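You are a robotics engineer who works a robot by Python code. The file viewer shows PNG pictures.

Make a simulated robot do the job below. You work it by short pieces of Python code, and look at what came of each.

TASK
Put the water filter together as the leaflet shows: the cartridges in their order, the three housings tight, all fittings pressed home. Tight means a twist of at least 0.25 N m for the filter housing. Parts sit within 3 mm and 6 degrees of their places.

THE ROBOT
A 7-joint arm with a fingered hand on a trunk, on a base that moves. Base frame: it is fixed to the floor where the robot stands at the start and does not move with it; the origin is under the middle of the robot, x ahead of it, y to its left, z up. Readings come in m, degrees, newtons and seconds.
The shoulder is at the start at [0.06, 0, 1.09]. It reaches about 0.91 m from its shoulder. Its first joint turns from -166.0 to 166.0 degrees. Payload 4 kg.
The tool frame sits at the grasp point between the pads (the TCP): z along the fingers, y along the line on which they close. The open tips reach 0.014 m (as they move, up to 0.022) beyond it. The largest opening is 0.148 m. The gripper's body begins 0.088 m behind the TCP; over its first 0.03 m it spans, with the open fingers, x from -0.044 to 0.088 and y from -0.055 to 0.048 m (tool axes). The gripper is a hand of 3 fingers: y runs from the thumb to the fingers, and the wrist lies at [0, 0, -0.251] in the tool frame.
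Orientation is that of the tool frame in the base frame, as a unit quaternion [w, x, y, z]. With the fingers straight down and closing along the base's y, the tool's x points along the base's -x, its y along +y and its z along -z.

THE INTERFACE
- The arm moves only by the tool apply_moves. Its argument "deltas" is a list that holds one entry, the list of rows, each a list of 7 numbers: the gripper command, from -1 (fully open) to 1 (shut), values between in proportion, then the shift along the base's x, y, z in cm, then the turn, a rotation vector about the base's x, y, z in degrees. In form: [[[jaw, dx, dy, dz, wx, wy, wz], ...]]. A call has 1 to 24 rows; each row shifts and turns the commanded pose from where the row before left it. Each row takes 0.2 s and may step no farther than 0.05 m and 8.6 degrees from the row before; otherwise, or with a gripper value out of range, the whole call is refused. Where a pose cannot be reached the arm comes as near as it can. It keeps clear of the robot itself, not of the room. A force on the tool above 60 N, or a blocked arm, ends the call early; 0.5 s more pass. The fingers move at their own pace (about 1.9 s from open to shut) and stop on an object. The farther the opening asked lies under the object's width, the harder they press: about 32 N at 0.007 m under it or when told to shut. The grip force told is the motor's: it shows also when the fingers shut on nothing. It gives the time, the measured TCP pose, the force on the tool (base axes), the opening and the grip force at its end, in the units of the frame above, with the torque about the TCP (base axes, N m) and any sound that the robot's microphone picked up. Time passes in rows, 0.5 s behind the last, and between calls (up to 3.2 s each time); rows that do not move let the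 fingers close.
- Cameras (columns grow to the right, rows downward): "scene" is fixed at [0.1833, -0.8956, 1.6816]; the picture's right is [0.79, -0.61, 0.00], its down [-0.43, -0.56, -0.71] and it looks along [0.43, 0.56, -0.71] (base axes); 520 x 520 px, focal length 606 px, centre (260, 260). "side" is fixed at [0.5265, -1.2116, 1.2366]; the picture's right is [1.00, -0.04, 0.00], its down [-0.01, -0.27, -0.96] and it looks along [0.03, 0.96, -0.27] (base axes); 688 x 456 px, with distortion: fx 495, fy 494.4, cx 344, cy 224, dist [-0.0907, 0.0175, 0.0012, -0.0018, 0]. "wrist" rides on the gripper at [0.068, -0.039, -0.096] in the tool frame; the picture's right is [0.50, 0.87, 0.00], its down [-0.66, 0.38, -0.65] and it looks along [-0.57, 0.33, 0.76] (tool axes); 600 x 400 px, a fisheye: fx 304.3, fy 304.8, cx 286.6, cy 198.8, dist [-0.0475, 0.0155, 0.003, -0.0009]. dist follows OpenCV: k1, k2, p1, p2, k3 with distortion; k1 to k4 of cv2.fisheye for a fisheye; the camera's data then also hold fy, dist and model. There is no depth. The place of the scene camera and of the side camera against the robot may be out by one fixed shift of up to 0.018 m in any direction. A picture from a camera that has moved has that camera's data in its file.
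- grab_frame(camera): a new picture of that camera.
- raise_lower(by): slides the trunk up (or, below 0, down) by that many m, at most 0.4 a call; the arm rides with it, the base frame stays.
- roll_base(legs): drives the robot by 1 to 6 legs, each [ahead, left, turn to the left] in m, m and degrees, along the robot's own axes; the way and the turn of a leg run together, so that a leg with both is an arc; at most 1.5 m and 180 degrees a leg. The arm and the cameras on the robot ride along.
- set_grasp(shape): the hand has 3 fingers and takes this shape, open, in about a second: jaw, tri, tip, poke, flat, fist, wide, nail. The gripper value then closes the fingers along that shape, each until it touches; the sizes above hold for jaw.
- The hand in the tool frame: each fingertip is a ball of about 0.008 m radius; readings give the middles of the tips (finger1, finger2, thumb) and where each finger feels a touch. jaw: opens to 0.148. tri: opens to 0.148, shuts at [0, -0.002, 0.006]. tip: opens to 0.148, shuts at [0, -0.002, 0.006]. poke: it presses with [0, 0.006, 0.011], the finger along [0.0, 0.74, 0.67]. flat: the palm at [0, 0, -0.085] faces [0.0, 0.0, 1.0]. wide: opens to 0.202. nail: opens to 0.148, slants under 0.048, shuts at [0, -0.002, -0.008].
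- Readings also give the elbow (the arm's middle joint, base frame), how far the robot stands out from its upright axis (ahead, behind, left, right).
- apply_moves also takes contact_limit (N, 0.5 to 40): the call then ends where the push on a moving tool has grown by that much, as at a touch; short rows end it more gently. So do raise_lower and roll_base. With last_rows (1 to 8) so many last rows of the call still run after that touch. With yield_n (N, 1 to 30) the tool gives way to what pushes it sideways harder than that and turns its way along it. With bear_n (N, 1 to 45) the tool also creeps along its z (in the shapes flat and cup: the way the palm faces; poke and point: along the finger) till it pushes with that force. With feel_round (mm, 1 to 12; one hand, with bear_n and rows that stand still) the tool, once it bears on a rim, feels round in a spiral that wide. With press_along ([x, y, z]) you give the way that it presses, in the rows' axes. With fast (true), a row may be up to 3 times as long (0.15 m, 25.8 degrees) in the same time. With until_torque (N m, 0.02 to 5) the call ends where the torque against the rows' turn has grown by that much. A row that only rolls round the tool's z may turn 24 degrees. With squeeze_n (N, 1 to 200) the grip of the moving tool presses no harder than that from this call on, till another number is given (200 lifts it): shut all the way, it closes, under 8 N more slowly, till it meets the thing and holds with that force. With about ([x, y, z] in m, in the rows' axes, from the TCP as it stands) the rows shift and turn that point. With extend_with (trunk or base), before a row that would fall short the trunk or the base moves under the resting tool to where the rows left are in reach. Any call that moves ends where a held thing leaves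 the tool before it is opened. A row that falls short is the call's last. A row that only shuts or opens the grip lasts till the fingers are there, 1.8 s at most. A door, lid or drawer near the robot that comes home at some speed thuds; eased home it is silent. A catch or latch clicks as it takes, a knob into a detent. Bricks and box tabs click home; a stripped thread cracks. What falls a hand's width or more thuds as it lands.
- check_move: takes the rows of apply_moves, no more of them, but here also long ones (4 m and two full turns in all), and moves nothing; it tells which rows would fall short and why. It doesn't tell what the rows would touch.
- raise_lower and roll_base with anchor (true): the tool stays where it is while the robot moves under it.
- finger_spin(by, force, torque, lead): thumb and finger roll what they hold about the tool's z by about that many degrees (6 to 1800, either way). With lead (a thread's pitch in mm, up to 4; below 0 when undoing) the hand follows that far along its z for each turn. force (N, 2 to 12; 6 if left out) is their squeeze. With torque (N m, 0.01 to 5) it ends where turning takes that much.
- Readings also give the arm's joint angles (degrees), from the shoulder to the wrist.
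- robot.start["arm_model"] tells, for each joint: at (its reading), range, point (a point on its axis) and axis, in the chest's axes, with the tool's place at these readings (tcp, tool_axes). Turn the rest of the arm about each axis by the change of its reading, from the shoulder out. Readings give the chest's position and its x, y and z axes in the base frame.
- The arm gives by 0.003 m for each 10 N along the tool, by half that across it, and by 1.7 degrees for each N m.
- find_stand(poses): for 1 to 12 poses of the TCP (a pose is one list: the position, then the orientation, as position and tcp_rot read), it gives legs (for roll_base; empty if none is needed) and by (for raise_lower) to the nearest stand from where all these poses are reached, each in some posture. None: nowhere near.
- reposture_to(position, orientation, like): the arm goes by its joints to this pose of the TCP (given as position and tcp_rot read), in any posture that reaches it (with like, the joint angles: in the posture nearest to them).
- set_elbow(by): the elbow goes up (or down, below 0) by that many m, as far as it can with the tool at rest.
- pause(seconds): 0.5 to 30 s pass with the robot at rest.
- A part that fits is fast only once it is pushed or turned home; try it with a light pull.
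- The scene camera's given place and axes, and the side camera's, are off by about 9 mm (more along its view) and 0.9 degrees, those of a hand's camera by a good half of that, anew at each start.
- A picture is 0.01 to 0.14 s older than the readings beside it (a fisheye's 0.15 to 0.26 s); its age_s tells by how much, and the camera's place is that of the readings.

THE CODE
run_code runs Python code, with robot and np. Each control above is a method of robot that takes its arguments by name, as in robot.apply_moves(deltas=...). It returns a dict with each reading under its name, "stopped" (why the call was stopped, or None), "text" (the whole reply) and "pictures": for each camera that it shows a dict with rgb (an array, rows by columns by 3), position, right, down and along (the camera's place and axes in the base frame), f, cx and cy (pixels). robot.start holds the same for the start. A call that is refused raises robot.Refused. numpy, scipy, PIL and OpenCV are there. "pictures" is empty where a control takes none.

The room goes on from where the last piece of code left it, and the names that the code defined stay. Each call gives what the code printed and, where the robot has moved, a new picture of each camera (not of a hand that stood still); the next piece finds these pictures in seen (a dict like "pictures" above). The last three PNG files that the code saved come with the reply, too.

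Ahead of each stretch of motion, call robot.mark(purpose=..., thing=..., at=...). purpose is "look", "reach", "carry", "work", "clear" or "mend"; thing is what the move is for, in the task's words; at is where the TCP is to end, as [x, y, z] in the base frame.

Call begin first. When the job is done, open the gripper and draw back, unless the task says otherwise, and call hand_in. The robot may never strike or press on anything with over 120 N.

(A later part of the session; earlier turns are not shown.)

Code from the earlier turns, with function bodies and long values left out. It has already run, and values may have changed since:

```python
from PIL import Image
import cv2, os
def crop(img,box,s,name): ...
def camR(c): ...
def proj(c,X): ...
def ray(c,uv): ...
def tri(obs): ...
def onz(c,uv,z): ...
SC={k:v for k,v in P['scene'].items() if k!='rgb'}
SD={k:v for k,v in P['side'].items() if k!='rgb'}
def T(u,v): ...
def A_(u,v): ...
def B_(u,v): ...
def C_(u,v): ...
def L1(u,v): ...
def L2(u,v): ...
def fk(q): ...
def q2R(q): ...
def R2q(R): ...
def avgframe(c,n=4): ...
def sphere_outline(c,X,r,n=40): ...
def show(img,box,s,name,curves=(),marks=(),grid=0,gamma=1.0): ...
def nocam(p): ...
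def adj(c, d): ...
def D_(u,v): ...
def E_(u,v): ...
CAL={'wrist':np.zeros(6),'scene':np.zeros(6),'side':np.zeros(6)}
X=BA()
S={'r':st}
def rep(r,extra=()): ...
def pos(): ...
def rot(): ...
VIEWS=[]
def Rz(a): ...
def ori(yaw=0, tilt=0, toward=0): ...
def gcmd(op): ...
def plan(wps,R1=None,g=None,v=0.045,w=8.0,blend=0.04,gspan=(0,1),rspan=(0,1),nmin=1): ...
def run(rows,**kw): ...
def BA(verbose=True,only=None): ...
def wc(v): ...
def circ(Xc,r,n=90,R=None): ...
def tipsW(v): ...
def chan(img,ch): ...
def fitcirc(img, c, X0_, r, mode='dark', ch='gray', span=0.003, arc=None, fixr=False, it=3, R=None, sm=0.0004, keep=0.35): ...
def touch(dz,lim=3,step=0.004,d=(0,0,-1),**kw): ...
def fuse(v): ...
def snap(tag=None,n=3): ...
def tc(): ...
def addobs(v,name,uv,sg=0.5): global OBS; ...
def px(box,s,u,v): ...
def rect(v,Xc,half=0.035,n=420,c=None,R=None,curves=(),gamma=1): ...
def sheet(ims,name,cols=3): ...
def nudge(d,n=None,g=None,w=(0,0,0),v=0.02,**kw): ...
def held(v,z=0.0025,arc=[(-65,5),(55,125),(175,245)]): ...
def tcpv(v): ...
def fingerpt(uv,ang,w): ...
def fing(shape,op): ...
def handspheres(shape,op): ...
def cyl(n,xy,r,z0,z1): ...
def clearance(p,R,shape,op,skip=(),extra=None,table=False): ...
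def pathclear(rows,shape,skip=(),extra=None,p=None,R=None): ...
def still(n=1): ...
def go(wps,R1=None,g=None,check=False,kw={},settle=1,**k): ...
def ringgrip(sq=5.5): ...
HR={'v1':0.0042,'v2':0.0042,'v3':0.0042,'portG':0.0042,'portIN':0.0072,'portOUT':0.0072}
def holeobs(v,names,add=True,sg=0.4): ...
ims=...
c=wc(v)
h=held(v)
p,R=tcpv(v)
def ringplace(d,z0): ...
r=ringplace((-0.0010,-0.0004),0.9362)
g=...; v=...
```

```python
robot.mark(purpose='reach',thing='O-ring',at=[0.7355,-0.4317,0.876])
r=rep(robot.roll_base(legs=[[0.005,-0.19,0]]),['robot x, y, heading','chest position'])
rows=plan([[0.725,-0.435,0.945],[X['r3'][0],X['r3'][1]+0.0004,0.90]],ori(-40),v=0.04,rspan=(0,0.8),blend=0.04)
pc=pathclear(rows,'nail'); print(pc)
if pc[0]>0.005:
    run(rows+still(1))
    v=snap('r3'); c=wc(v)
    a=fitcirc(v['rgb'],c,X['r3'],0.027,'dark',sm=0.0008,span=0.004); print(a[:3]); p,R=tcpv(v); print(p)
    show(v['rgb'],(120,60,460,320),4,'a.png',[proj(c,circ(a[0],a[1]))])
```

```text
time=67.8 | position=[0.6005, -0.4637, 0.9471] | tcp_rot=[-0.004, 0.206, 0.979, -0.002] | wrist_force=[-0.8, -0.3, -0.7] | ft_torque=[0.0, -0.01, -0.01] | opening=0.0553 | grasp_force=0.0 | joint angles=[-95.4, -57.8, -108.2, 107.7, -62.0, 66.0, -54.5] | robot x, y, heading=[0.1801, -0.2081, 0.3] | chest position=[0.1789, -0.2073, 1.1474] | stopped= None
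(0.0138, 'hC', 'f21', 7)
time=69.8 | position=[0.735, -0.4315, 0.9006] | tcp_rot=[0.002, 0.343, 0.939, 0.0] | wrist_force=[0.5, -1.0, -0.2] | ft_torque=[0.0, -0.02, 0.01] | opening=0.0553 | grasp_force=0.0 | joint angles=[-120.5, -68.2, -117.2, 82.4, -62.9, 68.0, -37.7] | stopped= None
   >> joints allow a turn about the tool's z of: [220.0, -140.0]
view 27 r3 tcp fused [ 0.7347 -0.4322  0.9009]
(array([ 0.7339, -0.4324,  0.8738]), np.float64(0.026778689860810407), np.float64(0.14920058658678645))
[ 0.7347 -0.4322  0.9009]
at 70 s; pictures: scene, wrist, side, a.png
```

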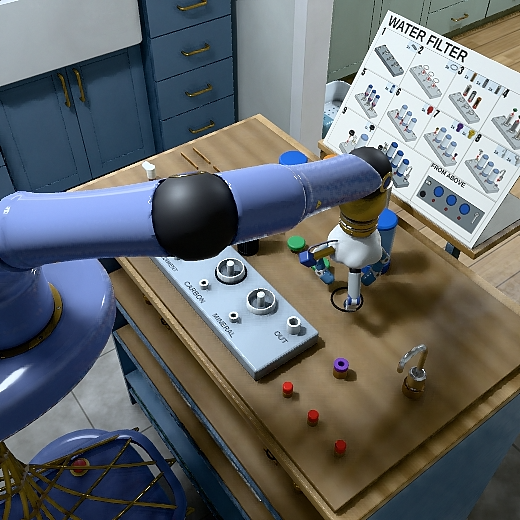

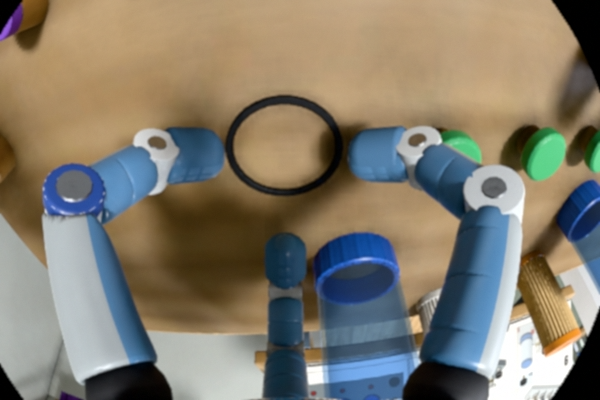

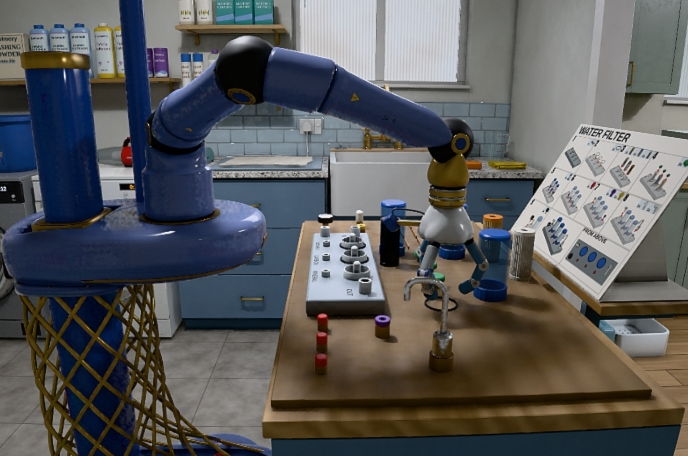

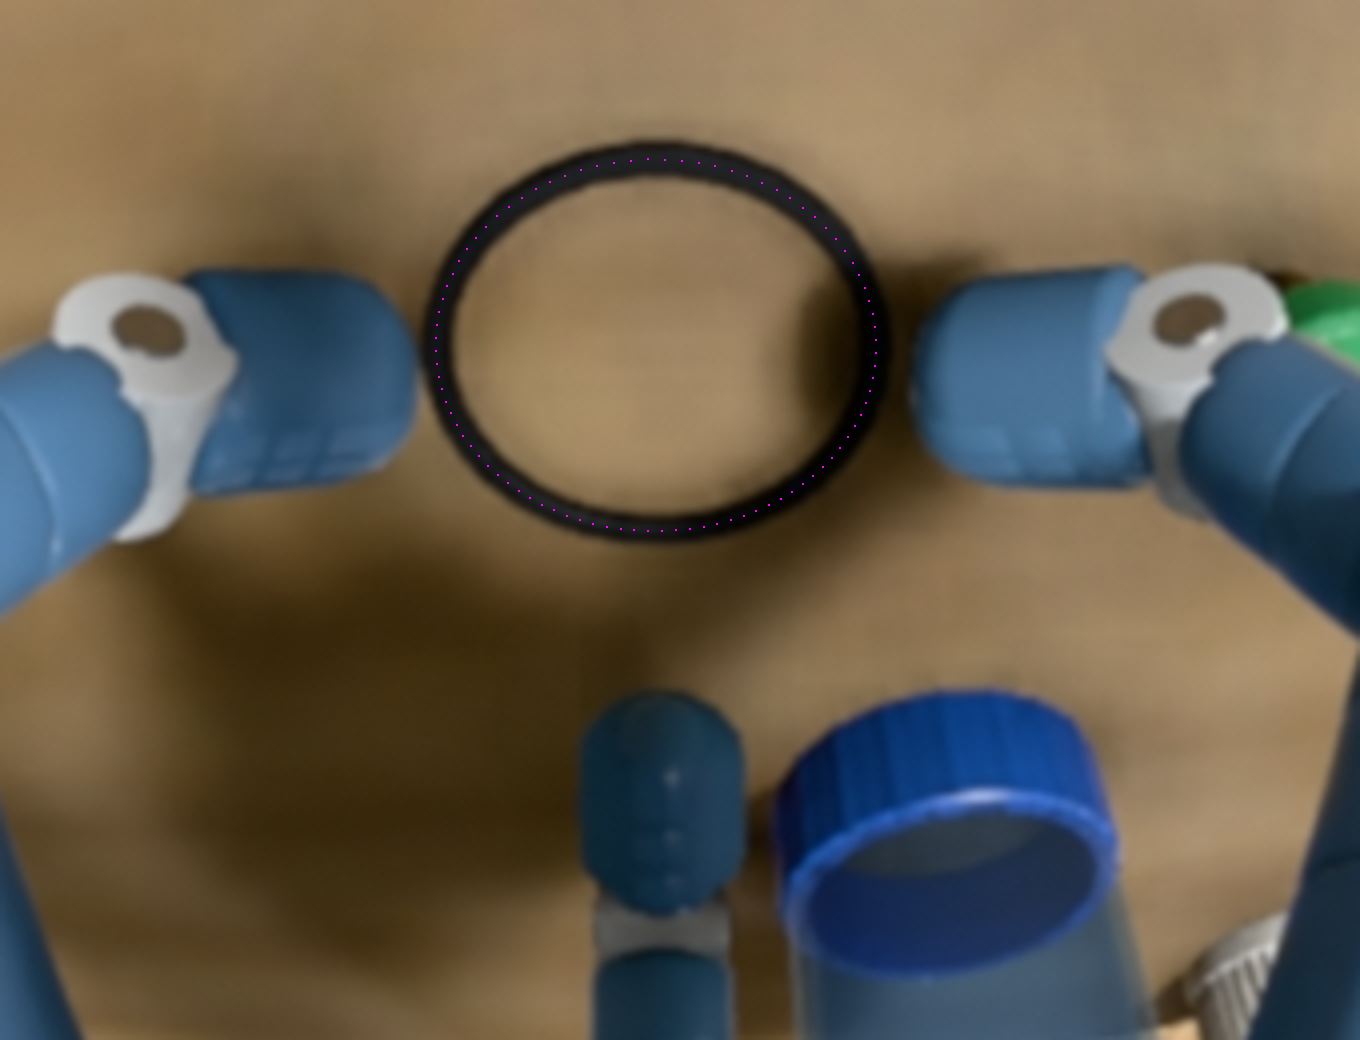

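```python
addobs(v,'r3',proj(c,a[0])[0],0.4)
g=S['g']
run([[g,-0.02,0.0,-0.6,0,0,0]]+[[g,0,0,-0.4,0,0,0]]*6,contact_limit=5)
print(S['r']['fingertips'])
r=ringgrip()
if 0.05<r['opening']<0.0525:
    g=S['g']; robot.mark(purpose='carry',thing='O-ring',at=[0.5935,-0.3676,0.907])
    r=run([[g,0,0,0.3,0,0,0],[g,0,0,0.4,0,0,0],[g,0,0,0.6,0,0,0],[g,0,0,0.8,0,0,0]])
    if not r['stopped'] and r['opening']>0.05:
        rows=plan([[0.725,-0.43,0.95],[0.60,-0.37,0.95],[X['post3'][0],X['post3'][1]+0.0003,0.938]],ori(-30),v=0.035,rspan=(0.3,1),blend=0.04)
        print(pathclear(rows,'nail'))
        run(rows+still(1))
v=snap('seat3'); c=wc(v)
show(v['rgb'],(120,20,460,300),4,'a.png',marks=[proj(c,X[k])[0] for k in X])
```

```text
time=71.9 | position=[0.7359, -0.432, 0.8772] | tcp_rot=[0.002, 0.341, 0.94, 0.0] | wrist_force=[-0.4, -0.3, 1.7] | ft_torque=[-0.01, 0.0, 0.0] | opening=0.0554 | grasp_force=0.1 | joint angles=[-121.2, -70.4, -118.7, 82.2, -64.6, 66.1, -37.2] | stopped= stopped in row 7: the force on the tool changed by as much as was asked; the commanded pose now lies on the row's line, as far along as the tool got
   >> touch: [[0.0301, 0.0143, 0.0045], -, -]
   >> joints allow a turn about the tool's z of: [220.0, -140.0]
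   >> stopped in row 7: the force on the tool changed by as much as was asked; the commanded pose now lies on the row's line, as far along as the tool got
[[0.0314, 0.0178, -0.0035], [-0.0307, 0.0179, -0.0047], [-0.0006, -0.0359, -0.0033]]
time=73.1 | position=[0.7357, -0.432, 0.8748] | tcp_rot=[0.003, 0.342, 0.94, 0.001] | wrist_force=[-0.7, -0.3, 7.9] | ft_torque=[0.05, -0.03, 0.0] | opening=0.052 | grasp_force=4.7 | joint angles=[-121.0, -70.6, -118.8, 82.2, -64.8, 65.8, -37.2] | stopped= None
   >> mean force: [0.11, 0.26, 7.55]
   >> touch: [[0.0248, 0.014, -0.0001], [-0.0248, 0.0139, -0.0002], [-0.0002, -0.0294, 0.0003]]
   >> joints allow a turn about the tool's z of: [220.0, -140.0]
[[0.0286, 0.0165, -0.0061], [-0.0284, 0.0158, -0.0057], [-0.0001, -0.0327, -0.0043]]
time=74.3 | position=[0.7352, -0.4314, 0.8917] | tcp_rot=[0.002, 0.342, 0.94, 0.0] | wrist_force=[-0.1, 0.2, 0.2] | ft_torque=[0.01, -0.03, -0.01] | opening=0.0519 | grasp_force=5.6 | joint angles=[-120.7, -69.0, -117.6, 82.4, -63.6, 67.3, -37.5] | stopped= None
   >> touch: [[0.025, 0.0146, 0.0027], [-0.0258, 0.0113, 0.0017], [-0.0026, -0.0295, 0.0016]]
   >> joints allow a turn about the tool's z of: [220.0, -140.0]
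(0.0158, 'hC', 'f21', 0)
time=76.6 | position=[0.5932, -0.3687, 0.9393] | tcp_rot=[-0.002, 0.26, 0.966, 0.002] | wrist_force=[-0.9, -0.2, 0.3] | ft_torque=[0.01, 0.03, -0.02] | opening=0.0519 | grasp_force=4.9 | joint angles=[-100.7, -53.7, -107.3, 120.1, -62.8, 59.8, -32.2] | stopped= None
   >> touch: [[0.0236, 0.0147, 0.0034], [-0.0264, 0.0113, 0.0036], [-0.0043, -0.0291, 0.0021]]
   >> joints allow a turn about the tool's z of: [230.0, -150.0]
view 28 seat3 tcp fused [ 0.5935 -0.3681  0.9386]
at 77 s; pictures: scene, wrist, side, a.png
```

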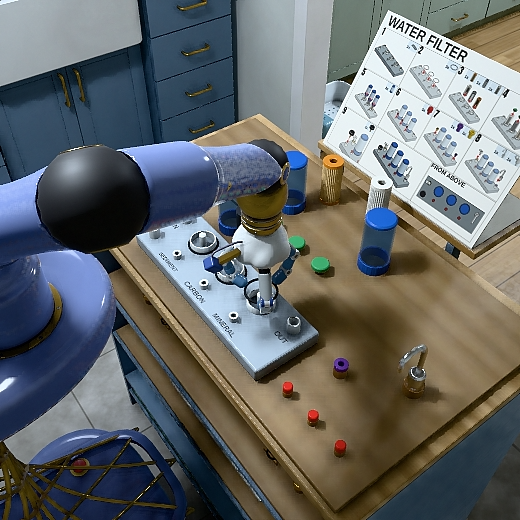

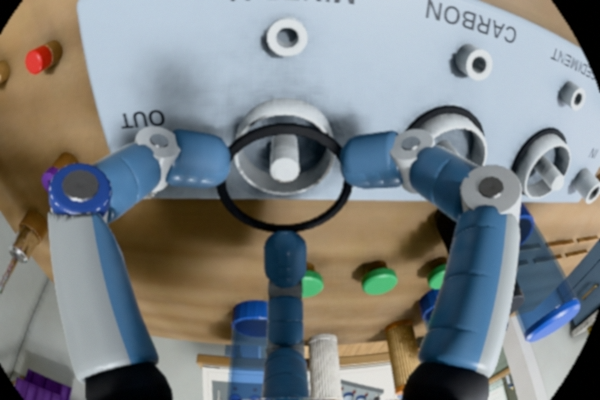

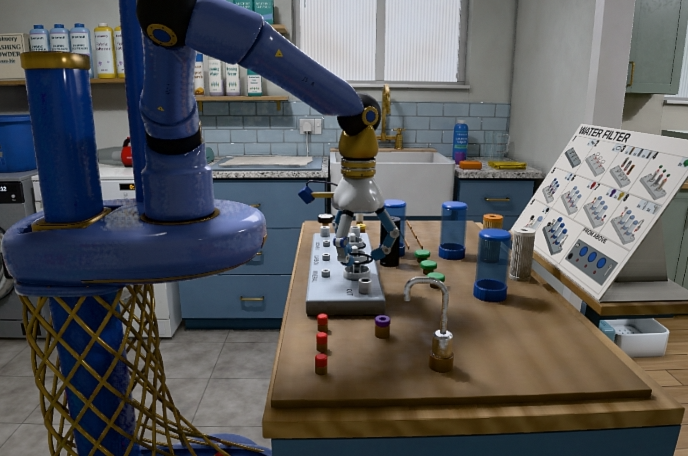

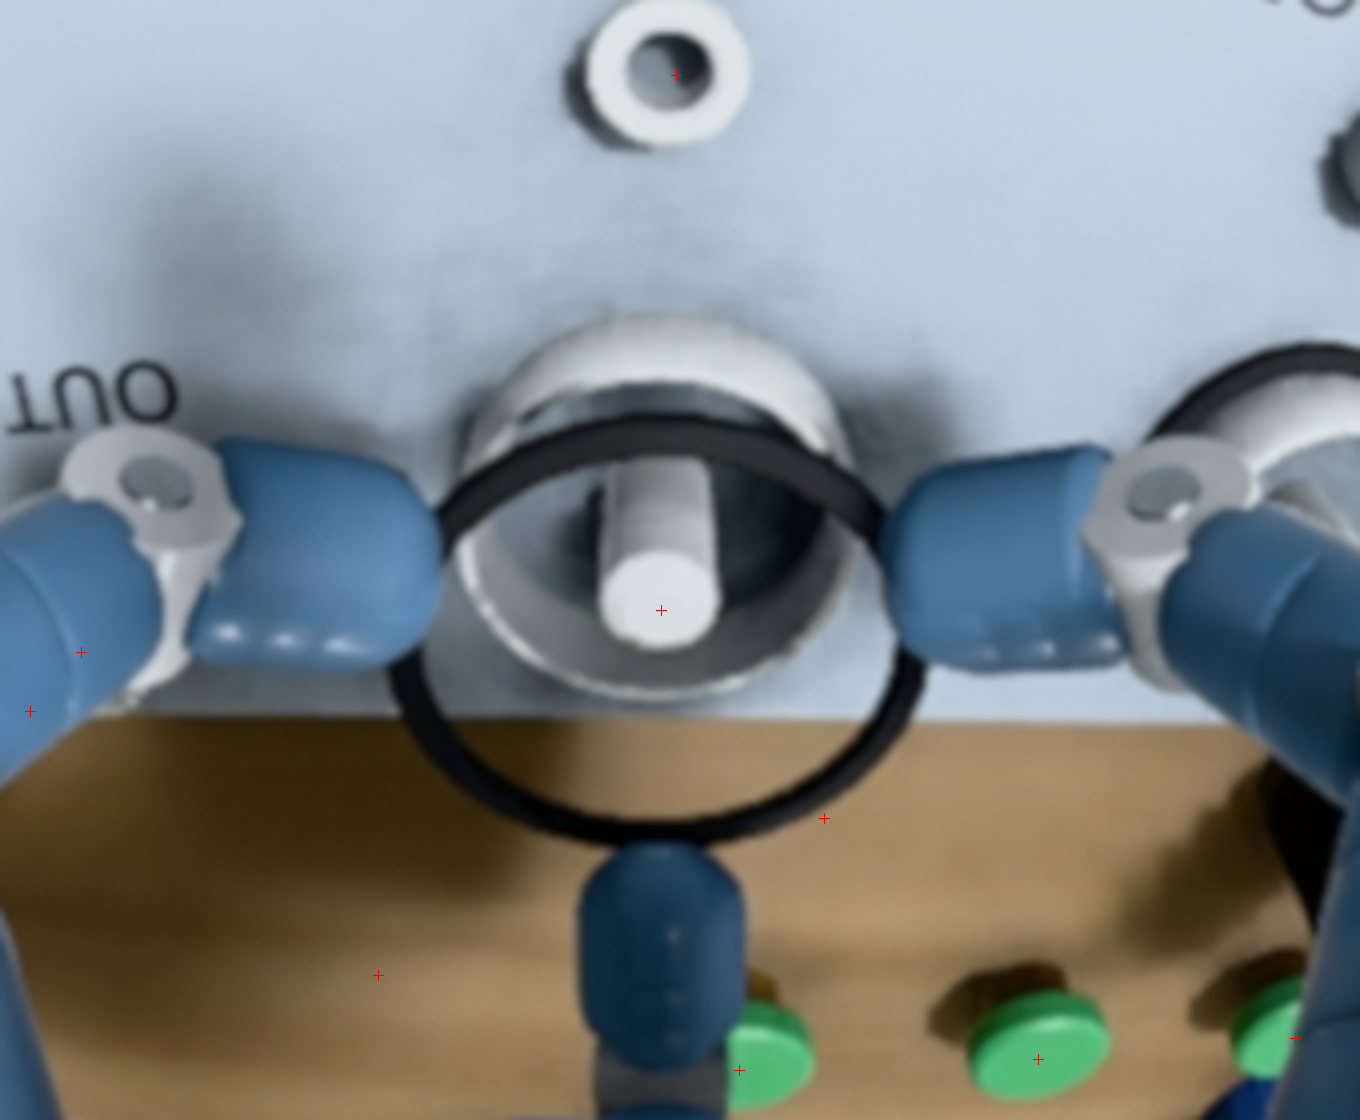

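```python
ims=holeobs(v,['v1','v2','v3']); addobs(v,'post3',px((120,20),4,660,602),0.6)
holeobs(VIEWS[26],['v2','v3','v1','portG'],add=False)
BA(verbose=False); c=wc(v)
col=fitcirc(v['rgb'],c,[X['post3'][0],X['post3'][1],0.9158],0.023,'bright',sm=0.0005,fixr=True,arc=[(-90,90)])
h=held(v); p,R=tcpv(v); print(col[:3],X['post3'],h,p,p+R@h)
d=(0.5*(col[0]+X['post3'])-(p+R@h))[:2]; print(d)
if np.abs(d).max()<0.003:
    r=ringplace(d,p[2])
    if r['position'][2]<0.909:
        robot.mark(purpose='clear',thing='O-ring',at=[0.5935,-0.3676,0.948])
        g=gcmd(0.056)
        run([[g,0,0,0.15,0,0,0],[g,0,0,0.2,0,0,0],[g,0,0,0.8,0,0,0],[g,0,0,1.5,0,0,0],[g,0,0,2.0,0,0,0]])
v=snap('seat3d',2)
show(v['rgb'],(120,20,600,300),3,'a.png')
for tl in(10,12,14):
    rows=plan([[0.75,-0.30,1.02],[0.915,-0.313,1.005],[0.923,-0.314,0.958]],ori(-39,tl,-9),g=gcmd(0.065),v=0.045)
    print(tl,len(rows),pathclear(rows,'tip',skip=('white',)),robot.check_move(deltas=[rows])['text'])
```

```text
v1 d(mm) [-0.3  0.3  0. ] r 3.85 e 0.1
v2 d(mm) [-0.4 -0.3  0. ] r 4.11 e 0.0
v3 d(mm) [-0.4 -0.7  0. ] r 4.28 e 0.01
v2 d(mm) [ 0.7 -0.2  0. ] r 4.36 e 0.01
v3 d(mm) [ 0.5 -2.6  0. ] r 4.38 e 0.01
v1 d(mm) [0.8 2.4 0. ] r 4.22 e 0.02
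portG d(mm) [0.9 4.9 0. ] r 4.03 e 0.09
(array([ 0.5934, -0.3674,  0.9158]), 0.023, np.float64(0.10395092254079918)) [ 0.5927 -0.3676  0.9283] [ 0.0005 -0.      0.0025] [ 0.5936 -0.3679  0.9385] [ 0.5932 -0.3677  0.936 ]
[-0.0001  0.0002]
time=78.5 | position=[0.594, -0.3666, 0.9075] | tcp_rot=[-0.003, 0.26, 0.966, 0.003] | wrist_force=[-0.8, -0.6, 3.2] | ft_torque=[0.04, 0.07, 0.02] | opening=0.0515 | grasp_force=6.0 | joint angles=[-103.3, -56.5, -111.9, 120.3, -67.2, 56.9, -29.8] | stopped= None
   >> touch: [[0.0248, 0.0141, 0.0019], [-0.0266, 0.0094, 0.0015], [-0.0022, -0.0296, 0.0029]]
   >> joints allow a turn about the tool's z of: [220.0, -150.0]
time=80.0 | position=[0.5931, -0.3691, 0.9526] | tcp_rot=[-0.002, 0.26, 0.966, 0.002] | wrist_force=[-0.3, -0.5, 0.2] | ft_torque=[-0.01, -0.02, -0.01] | opening=0.0558 | grasp_force=0.0 | joint angles=[-99.6, -52.6, -105.5, 119.7, -60.9, 61.0, -33.5] | stopped= None
   >> joints allow a turn about the tool's z of: [230.0, -150.0]
view 29 seat3d tcp fused [ 0.5927 -0.3684  0.9523]
10 12 (0.0151, 'hC', 'th1', 11) every row is in reach
fingertips at the last pose, as now bent (base frame): [[0.91, -0.279, 0.957], [0.957, -0.318, 0.967], [0.9, -0.341, 0.958]]
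12 12 (0.0138, 'hC', 'th1', 11) every row is in reach
fingertips at the last pose, as now bent (base frame): [[0.91, -0.279, 0.956], [0.957, -0.318, 0.969], [0.9, -0.341, 0.957]]
14 12 (0.0126, 'hC', 'th1', 11) every row is in reach
fingertips at the last pose, as now bent (base frame): [[0.91, -0.279, 0.956], [0.957, -0.318, 0.97], [0.9, -0.341, 0.957]]
at 80 s; pictures: scene, wrist, side, a.png
```

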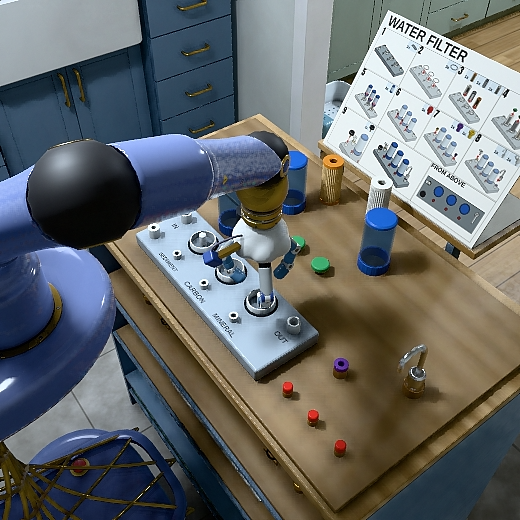

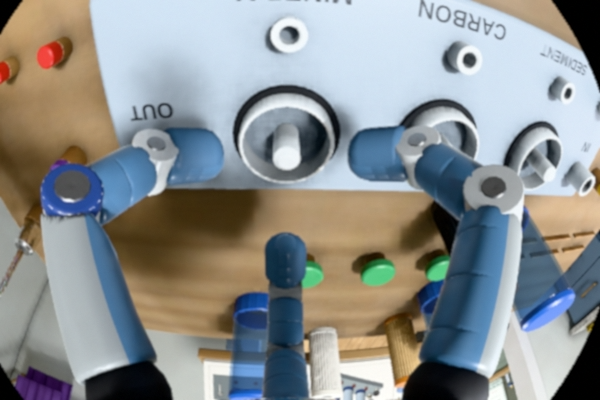

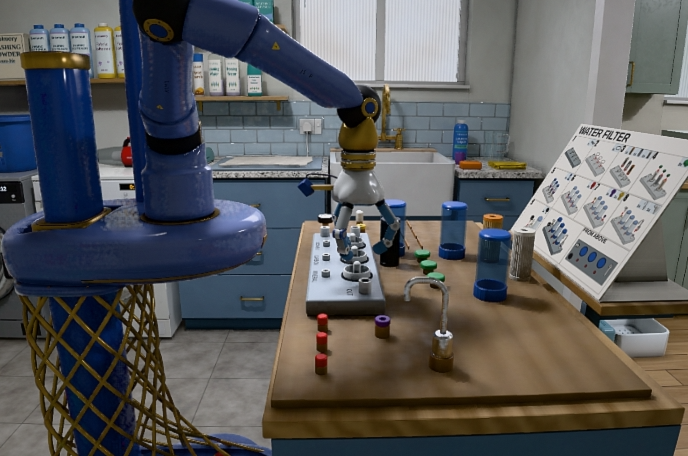

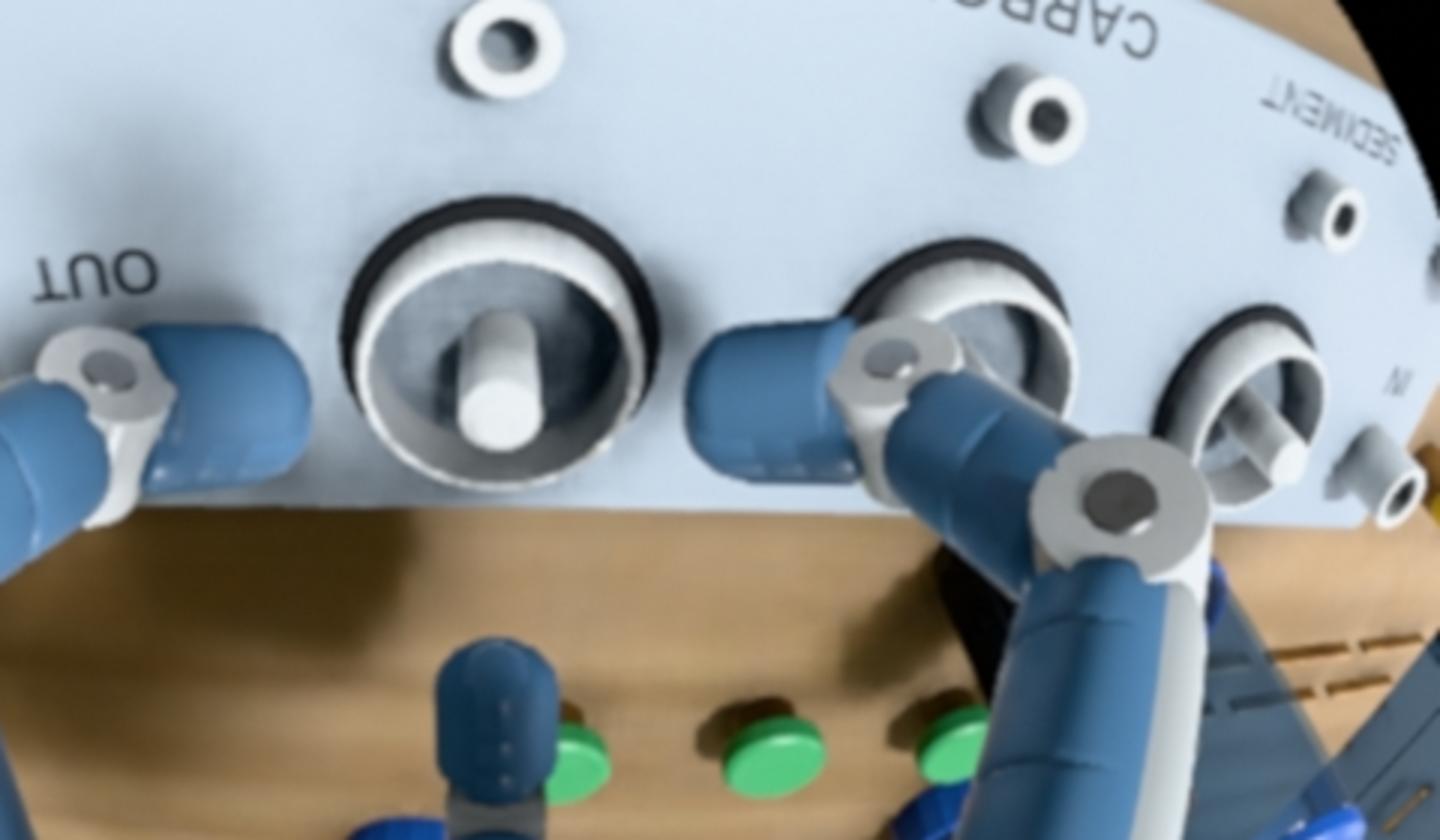

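```python
robot.mark(purpose='reach',thing='sediment cartridge',at=[0.922,-0.314,0.96])
rep(robot.set_grasp(shape='tip')); S['g']=-1
rows=plan([[0.70,-0.31,1.02],[0.89,-0.312,1.015],[0.921,-0.314,1.0]],ori(-39,10.5,-9),g=gcmd(0.066),v=0.048,gspan=(0,0.7),blend=0.06)
pc=pathclear(rows,'tip'); t_=robot.check_move(deltas=[rows])['text']; print(pc,t_)
if pc[0]>0.004 and t_.startswith('every'):
    run(rows+still(0)+[[rows[-1][0],0,0,0,0,0,0]])
    v=snap('white'); c=wc(v)
    show(v['rgb'],(0,0,600,400),2.5,'a.png',[proj(c,circ(X['white'],0.02)),proj(c,circ(X['orange'],0.02))])
```

```text
time=80.9 | position=[0.5926, -0.3692, 0.953] | tcp_rot=[-0.003, 0.26, 0.966, 0.003] | wrist_force=[0.0, 0.6, -0.2] | ft_torque=[0.0, -0.02, -0.04] | opening=0.1387 | grasp_force=0.0 | joint angles=[-99.5, -52.6, -105.4, 119.7, -60.8, 61.1, -33.6] | stopped= None
(0.0176, 'hC', 'th2', 7) every row is in reach
fingertips at the last pose, as now bent (base frame): [[0.894, -0.236, 0.985], [1.002, -0.325, 1.008], [0.872, -0.377, 0.986]]
time=83.9 | position=[0.9212, -0.3125, 0.9995] | tcp_rot=[0.093, 0.332, 0.939, 0.013] | wrist_force=[0.6, 0.3, -0.8] | ft_torque=[0.02, 0.02, -0.01] | opening=0.0658 | grasp_force=0.3 | joint angles=[-156.4, -73.7, -115.4, 33.7, -63.5, 80.1, -44.3] | stopped= None
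   >> joints allow a turn about the tool's z of: [220.0, -130.0]
view 30 white tcp fused [ 0.9217 -0.3121  0.9996]
at 84 s; pictures: scene, wrist, side, a.png
```

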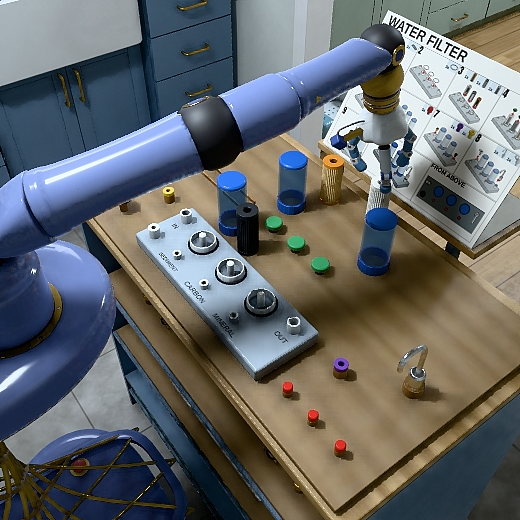

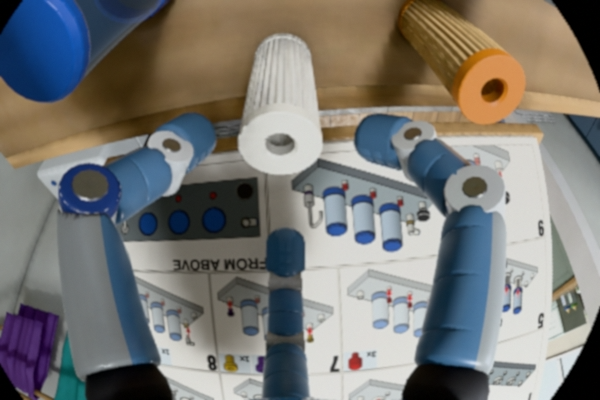

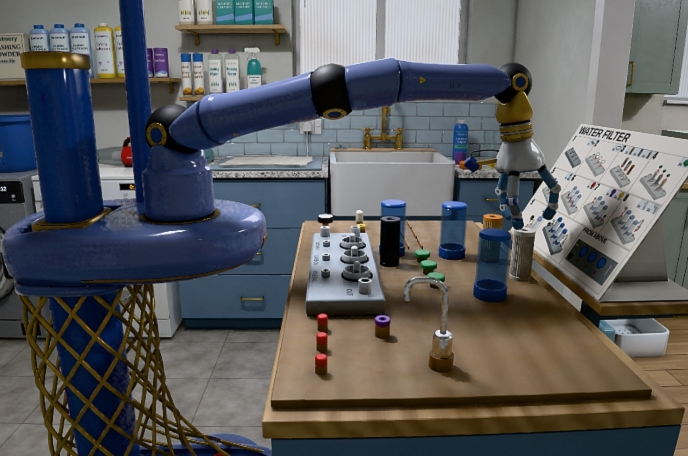

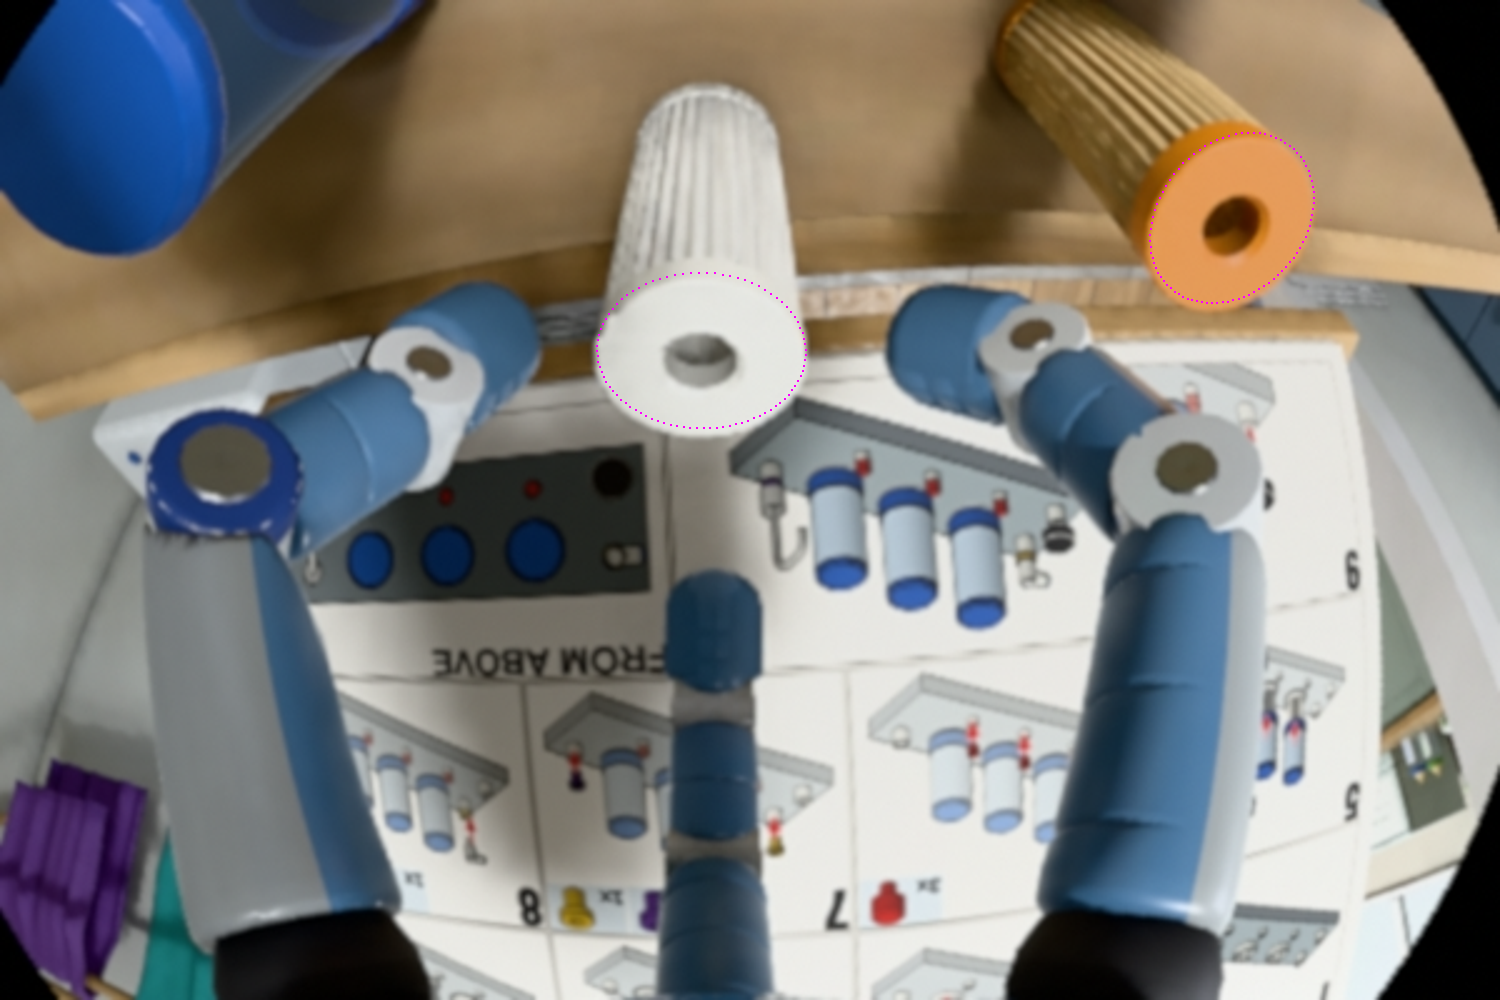

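```python
v=VIEWS[-1]; c=wc(v)
for k in('white','orange'):
    a=fitcirc(v['rgb'],c,X[k],0.0068,'up',span=0.003,sm=0.0003,keep=0.25); print(k,a[:3]); addobs(v,k,proj(c,a[0])[0],0.4)
    print(' rim',fitcirc(v['rgb'],c,X[k],0.02,'down',span=0.003,sm=0.0003,arc=[(-100,100)],ch='gray' if k=='white' else 'rb')[:3])
BA(only=['white','orange','black','hA','hB','hC'])
c=wc(v); p,R=tcpv(v); print(p)
cs=adj(SC,CAL['scene']);cd=adj(SD,CAL['side'])
TL=tri([(cs,L1(390,50)),(cd,L2(487,85))])[0];BR=tri([(cs,L1(812,1240)),(cd,L2(597,1143))])[0];BL=tri([(cs,L1(68,715)),(cd,L2(60,722))])[0]
print(TL,BR,BL)
def leaf(v,name,W=1400):
    H=int(W*np.linalg.norm(TL-BL)/np.linalg.norm(BR-BL))
    u,w=np.meshgrid(np.linspace(-.02,1.02,W),np.linspace(-.02,1.02,H))
    G=TL+u[...,None]*(BR-BL)+w[...,None]*(BL-TL)
    m=proj(wc(v),G.reshape(-1,3)).reshape(H,W,2).astype(np.float32)
    Image.fromarray(cv2.remap(v['rgb'],m[...,0],m[...,1],cv2.INTER_CUBIC)).save(name)
leaf(v,'a.png'); leaf(VIEWS[0],'b.png')
```

```text
white (array([ 0.9228, -0.3145,  0.9713]), np.float64(0.007039098522503708), np.float64(0.09345526826586925))
 rim (array([ 0.924 , -0.3146,  0.9713]), np.float64(0.020547683958938863), np.float64(0.08876854545503132))
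orange (array([ 0.8966, -0.2083,  0.9713]), np.float64(0.006904270521848177), np.float64(0.012764336391031961))
 rim (array([ 0.8969, -0.2076,  0.9713]), np.float64(0.020835402638536994), np.float64(0.180272533998967))
cost 64.10322820401893 619
wrist [-0.2377  0.0858 -2.659 ] [ 0.7304 -0.5547  0.1251]
scene [ 1.6312 -7.2136 -1.3379] [0.5983 0.0447 0.0692]
side [2.1245 5.7525 7.1036] [-0.3155 -0.7626  0.0264]
sd wrist [0.346  0.3524 0.6355] [0.075  0.0722 0.0746]
views [[-0.1, -0.0, 0.2], [0.3, 0.1, -0.1], [0.7, -0.4, -1.3], [-0.1, -0.1, -0.2], [-0.7, 1.0, 0.0], [0.3, -0.6, -0.1], [-0.0, 0.5, 0.0], [-0.2, 0.2, 0.0], [-0.1, 0.1, 0.0], [-0.3, 0.2, 0.0], [0.0, -0.0, -0.0], [-0.1, -0.2, -0.0], [0.5, -0.3, -0.3], [0.3, -0.3, 0.0], [0.0, -0.1, -0.0], [-0.5, 0.4, 1.2], [-0.4, -0.5, 0.4], [0.1, 0.5, 0.1], [0.2, 0.0, 0.2], [0.2, -0.3, -0.2]]
black [ 0.6746 -0.222   0.9714] [0.8 0.6 0.6]
hA [ 0.6882 -0.1545  0.9905] [0.9 1.  0.7]
hB [ 0.8194 -0.1756  0.9905] [1.  1.1 0.7]
hC [ 0.8325 -0.398   0.9906] [1.  1.  0.7]
orange [ 0.8961 -0.208   0.9714] [0.8 0.7 0.7]
white [ 0.9223 -0.3142  0.9713] [0.8 0.6 0.7]
[ 0.9213 -0.3118  0.9995]
[ 1.1429 -0.0774  1.1613] [ 0.9844 -0.4987  0.9031] [ 0.9892 -0.0811  0.9037]
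at 84 s; pictures: a.png, b.png
```

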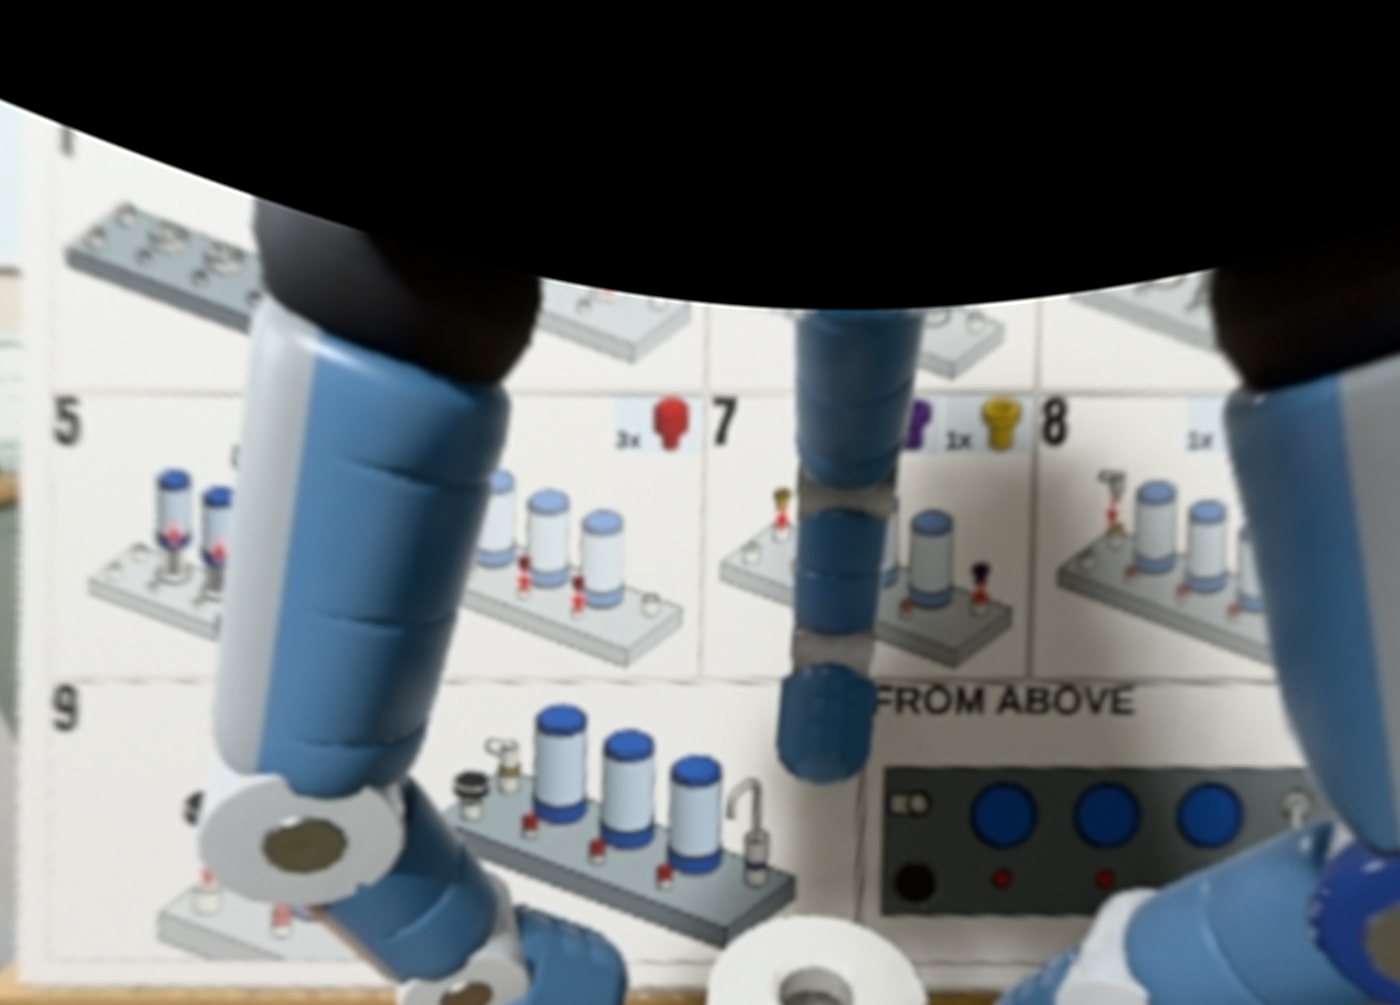

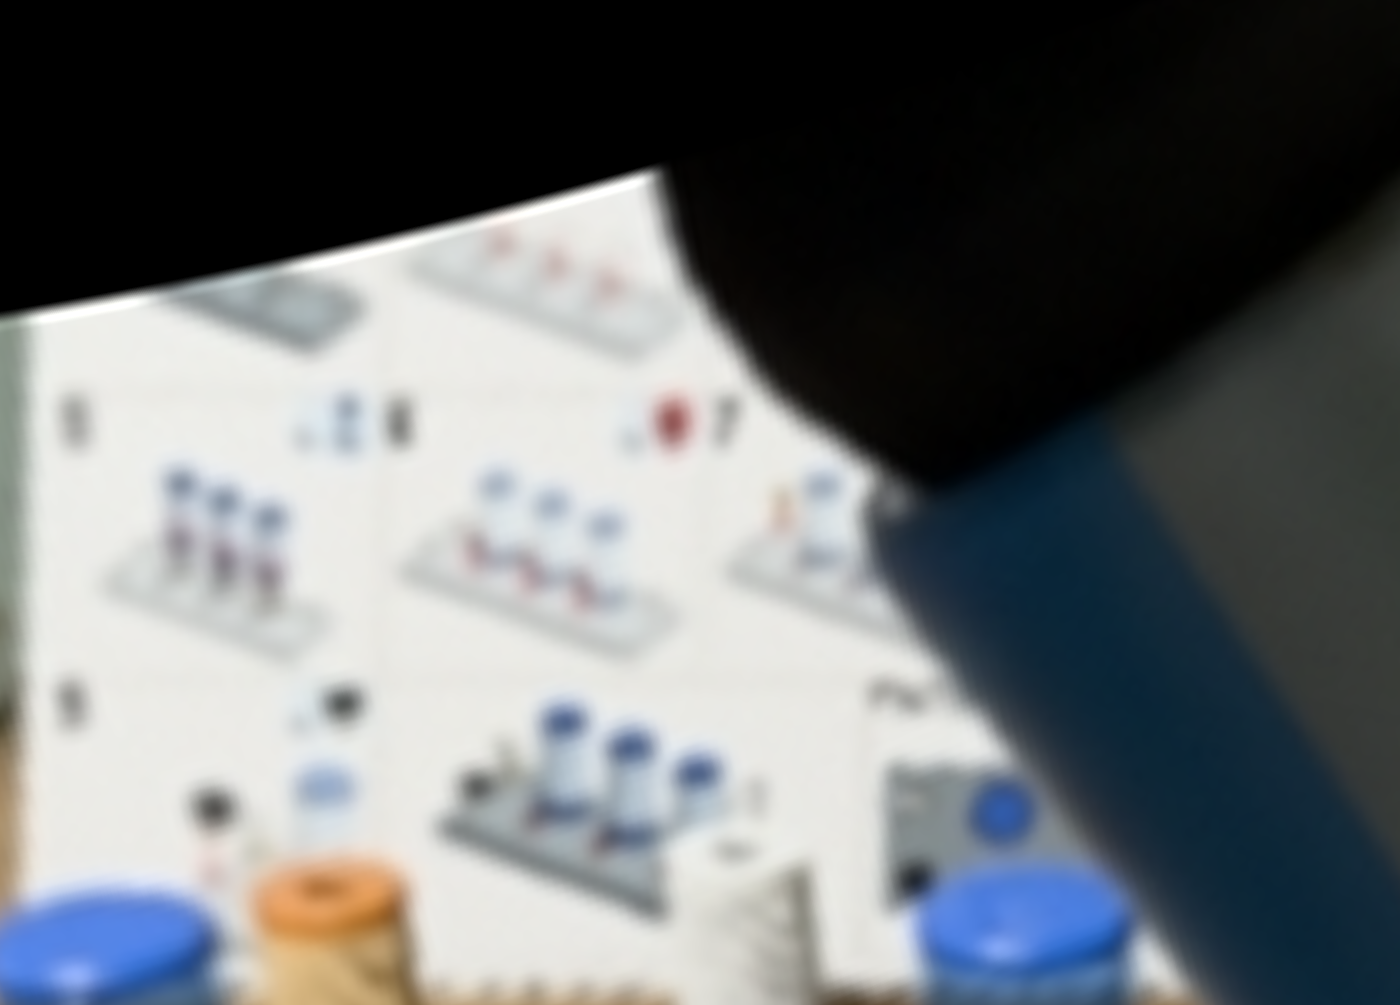

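```python
def down(d,g=None,n=3,**kw):
    # lateral part first, then eased descent
    g0=S['g']; g=g0 if g is None else g
    w=np.array({2:[.55,.45],3:[.3,.42,.28],4:[.2,.32,.3,.18],5:[.14,.25,.26,.22,.13]}[n]); l=np.array([.7,.3]+[0]*(n-2))
    rows=[[float(g0+(g-g0)*w[:i+1].sum()),float(d[0]*100*l[i]),float(d[1]*100*l[i]),float(d[2]*100*w[i]),0,0,0] for i in range(n)]
    return rows
def grip(op,sq,n=2):
    r=run([[gcmd(op),0,0,0,0,0,0]]*n,squeeze_n=sq); print(r['fingertips']); return r
run(down((-0.0005,-0.0021,-0.0395),gcmd(0.054),4))
r=grip(0.0,18)
v=snap('whitegrip'); c=wc(v)
show(v['rgb'],(120,0,460,320),4,'a.png',[proj(c,circ(X['white'],0.02)),proj(c,circ(X['white']-[0,0,0.099],0.02))])
```

```text
time=85.1 | position=[0.9204, -0.3162, 0.959] | tcp_rot=[0.092, 0.332, 0.939, 0.012] | wrist_force=[-0.2, 0.3, -0.2] | ft_torque=[0.0, -0.01, 0.0] | opening=0.0524 | grasp_force=0.1 | joint angles=[-154.3, -76.1, -116.1, 38.3, -64.7, 75.5, -42.2] | stopped= None
   >> joints allow a turn about the tool's z of: [220.0, -130.0]
time=86.5 | position=[0.9204, -0.316, 0.959] | tcp_rot=[0.093, 0.332, 0.939, 0.013] | wrist_force=[-0.5, -0.5, 0.1] | ft_torque=[-0.01, 0.0, 0.0] | opening=0.0365 | grasp_force=17.5 | joint angles=[-154.3, -76.1, -116.1, 38.3, -64.7, 75.6, -42.2] | stopped= None
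   >> mean force: [0.07, -0.08, 0.02]
   >> touch: [[0.0182, 0.0108, 0.0063], [-0.0178, 0.0114, 0.0055], [-0.0006, -0.0208, 0.0055]]
   >> joints allow a turn about the tool's z of: [220.0, -130.0]
[[0.0215, 0.013, 0.0067], [-0.0203, 0.0123, 0.005], [-0.0005, -0.0242, 0.005]]
view 31 whitegrip tcp fused [ 0.9205 -0.3154  0.9586]
at 87 s; pictures: scene, wrist, side, a.png
```

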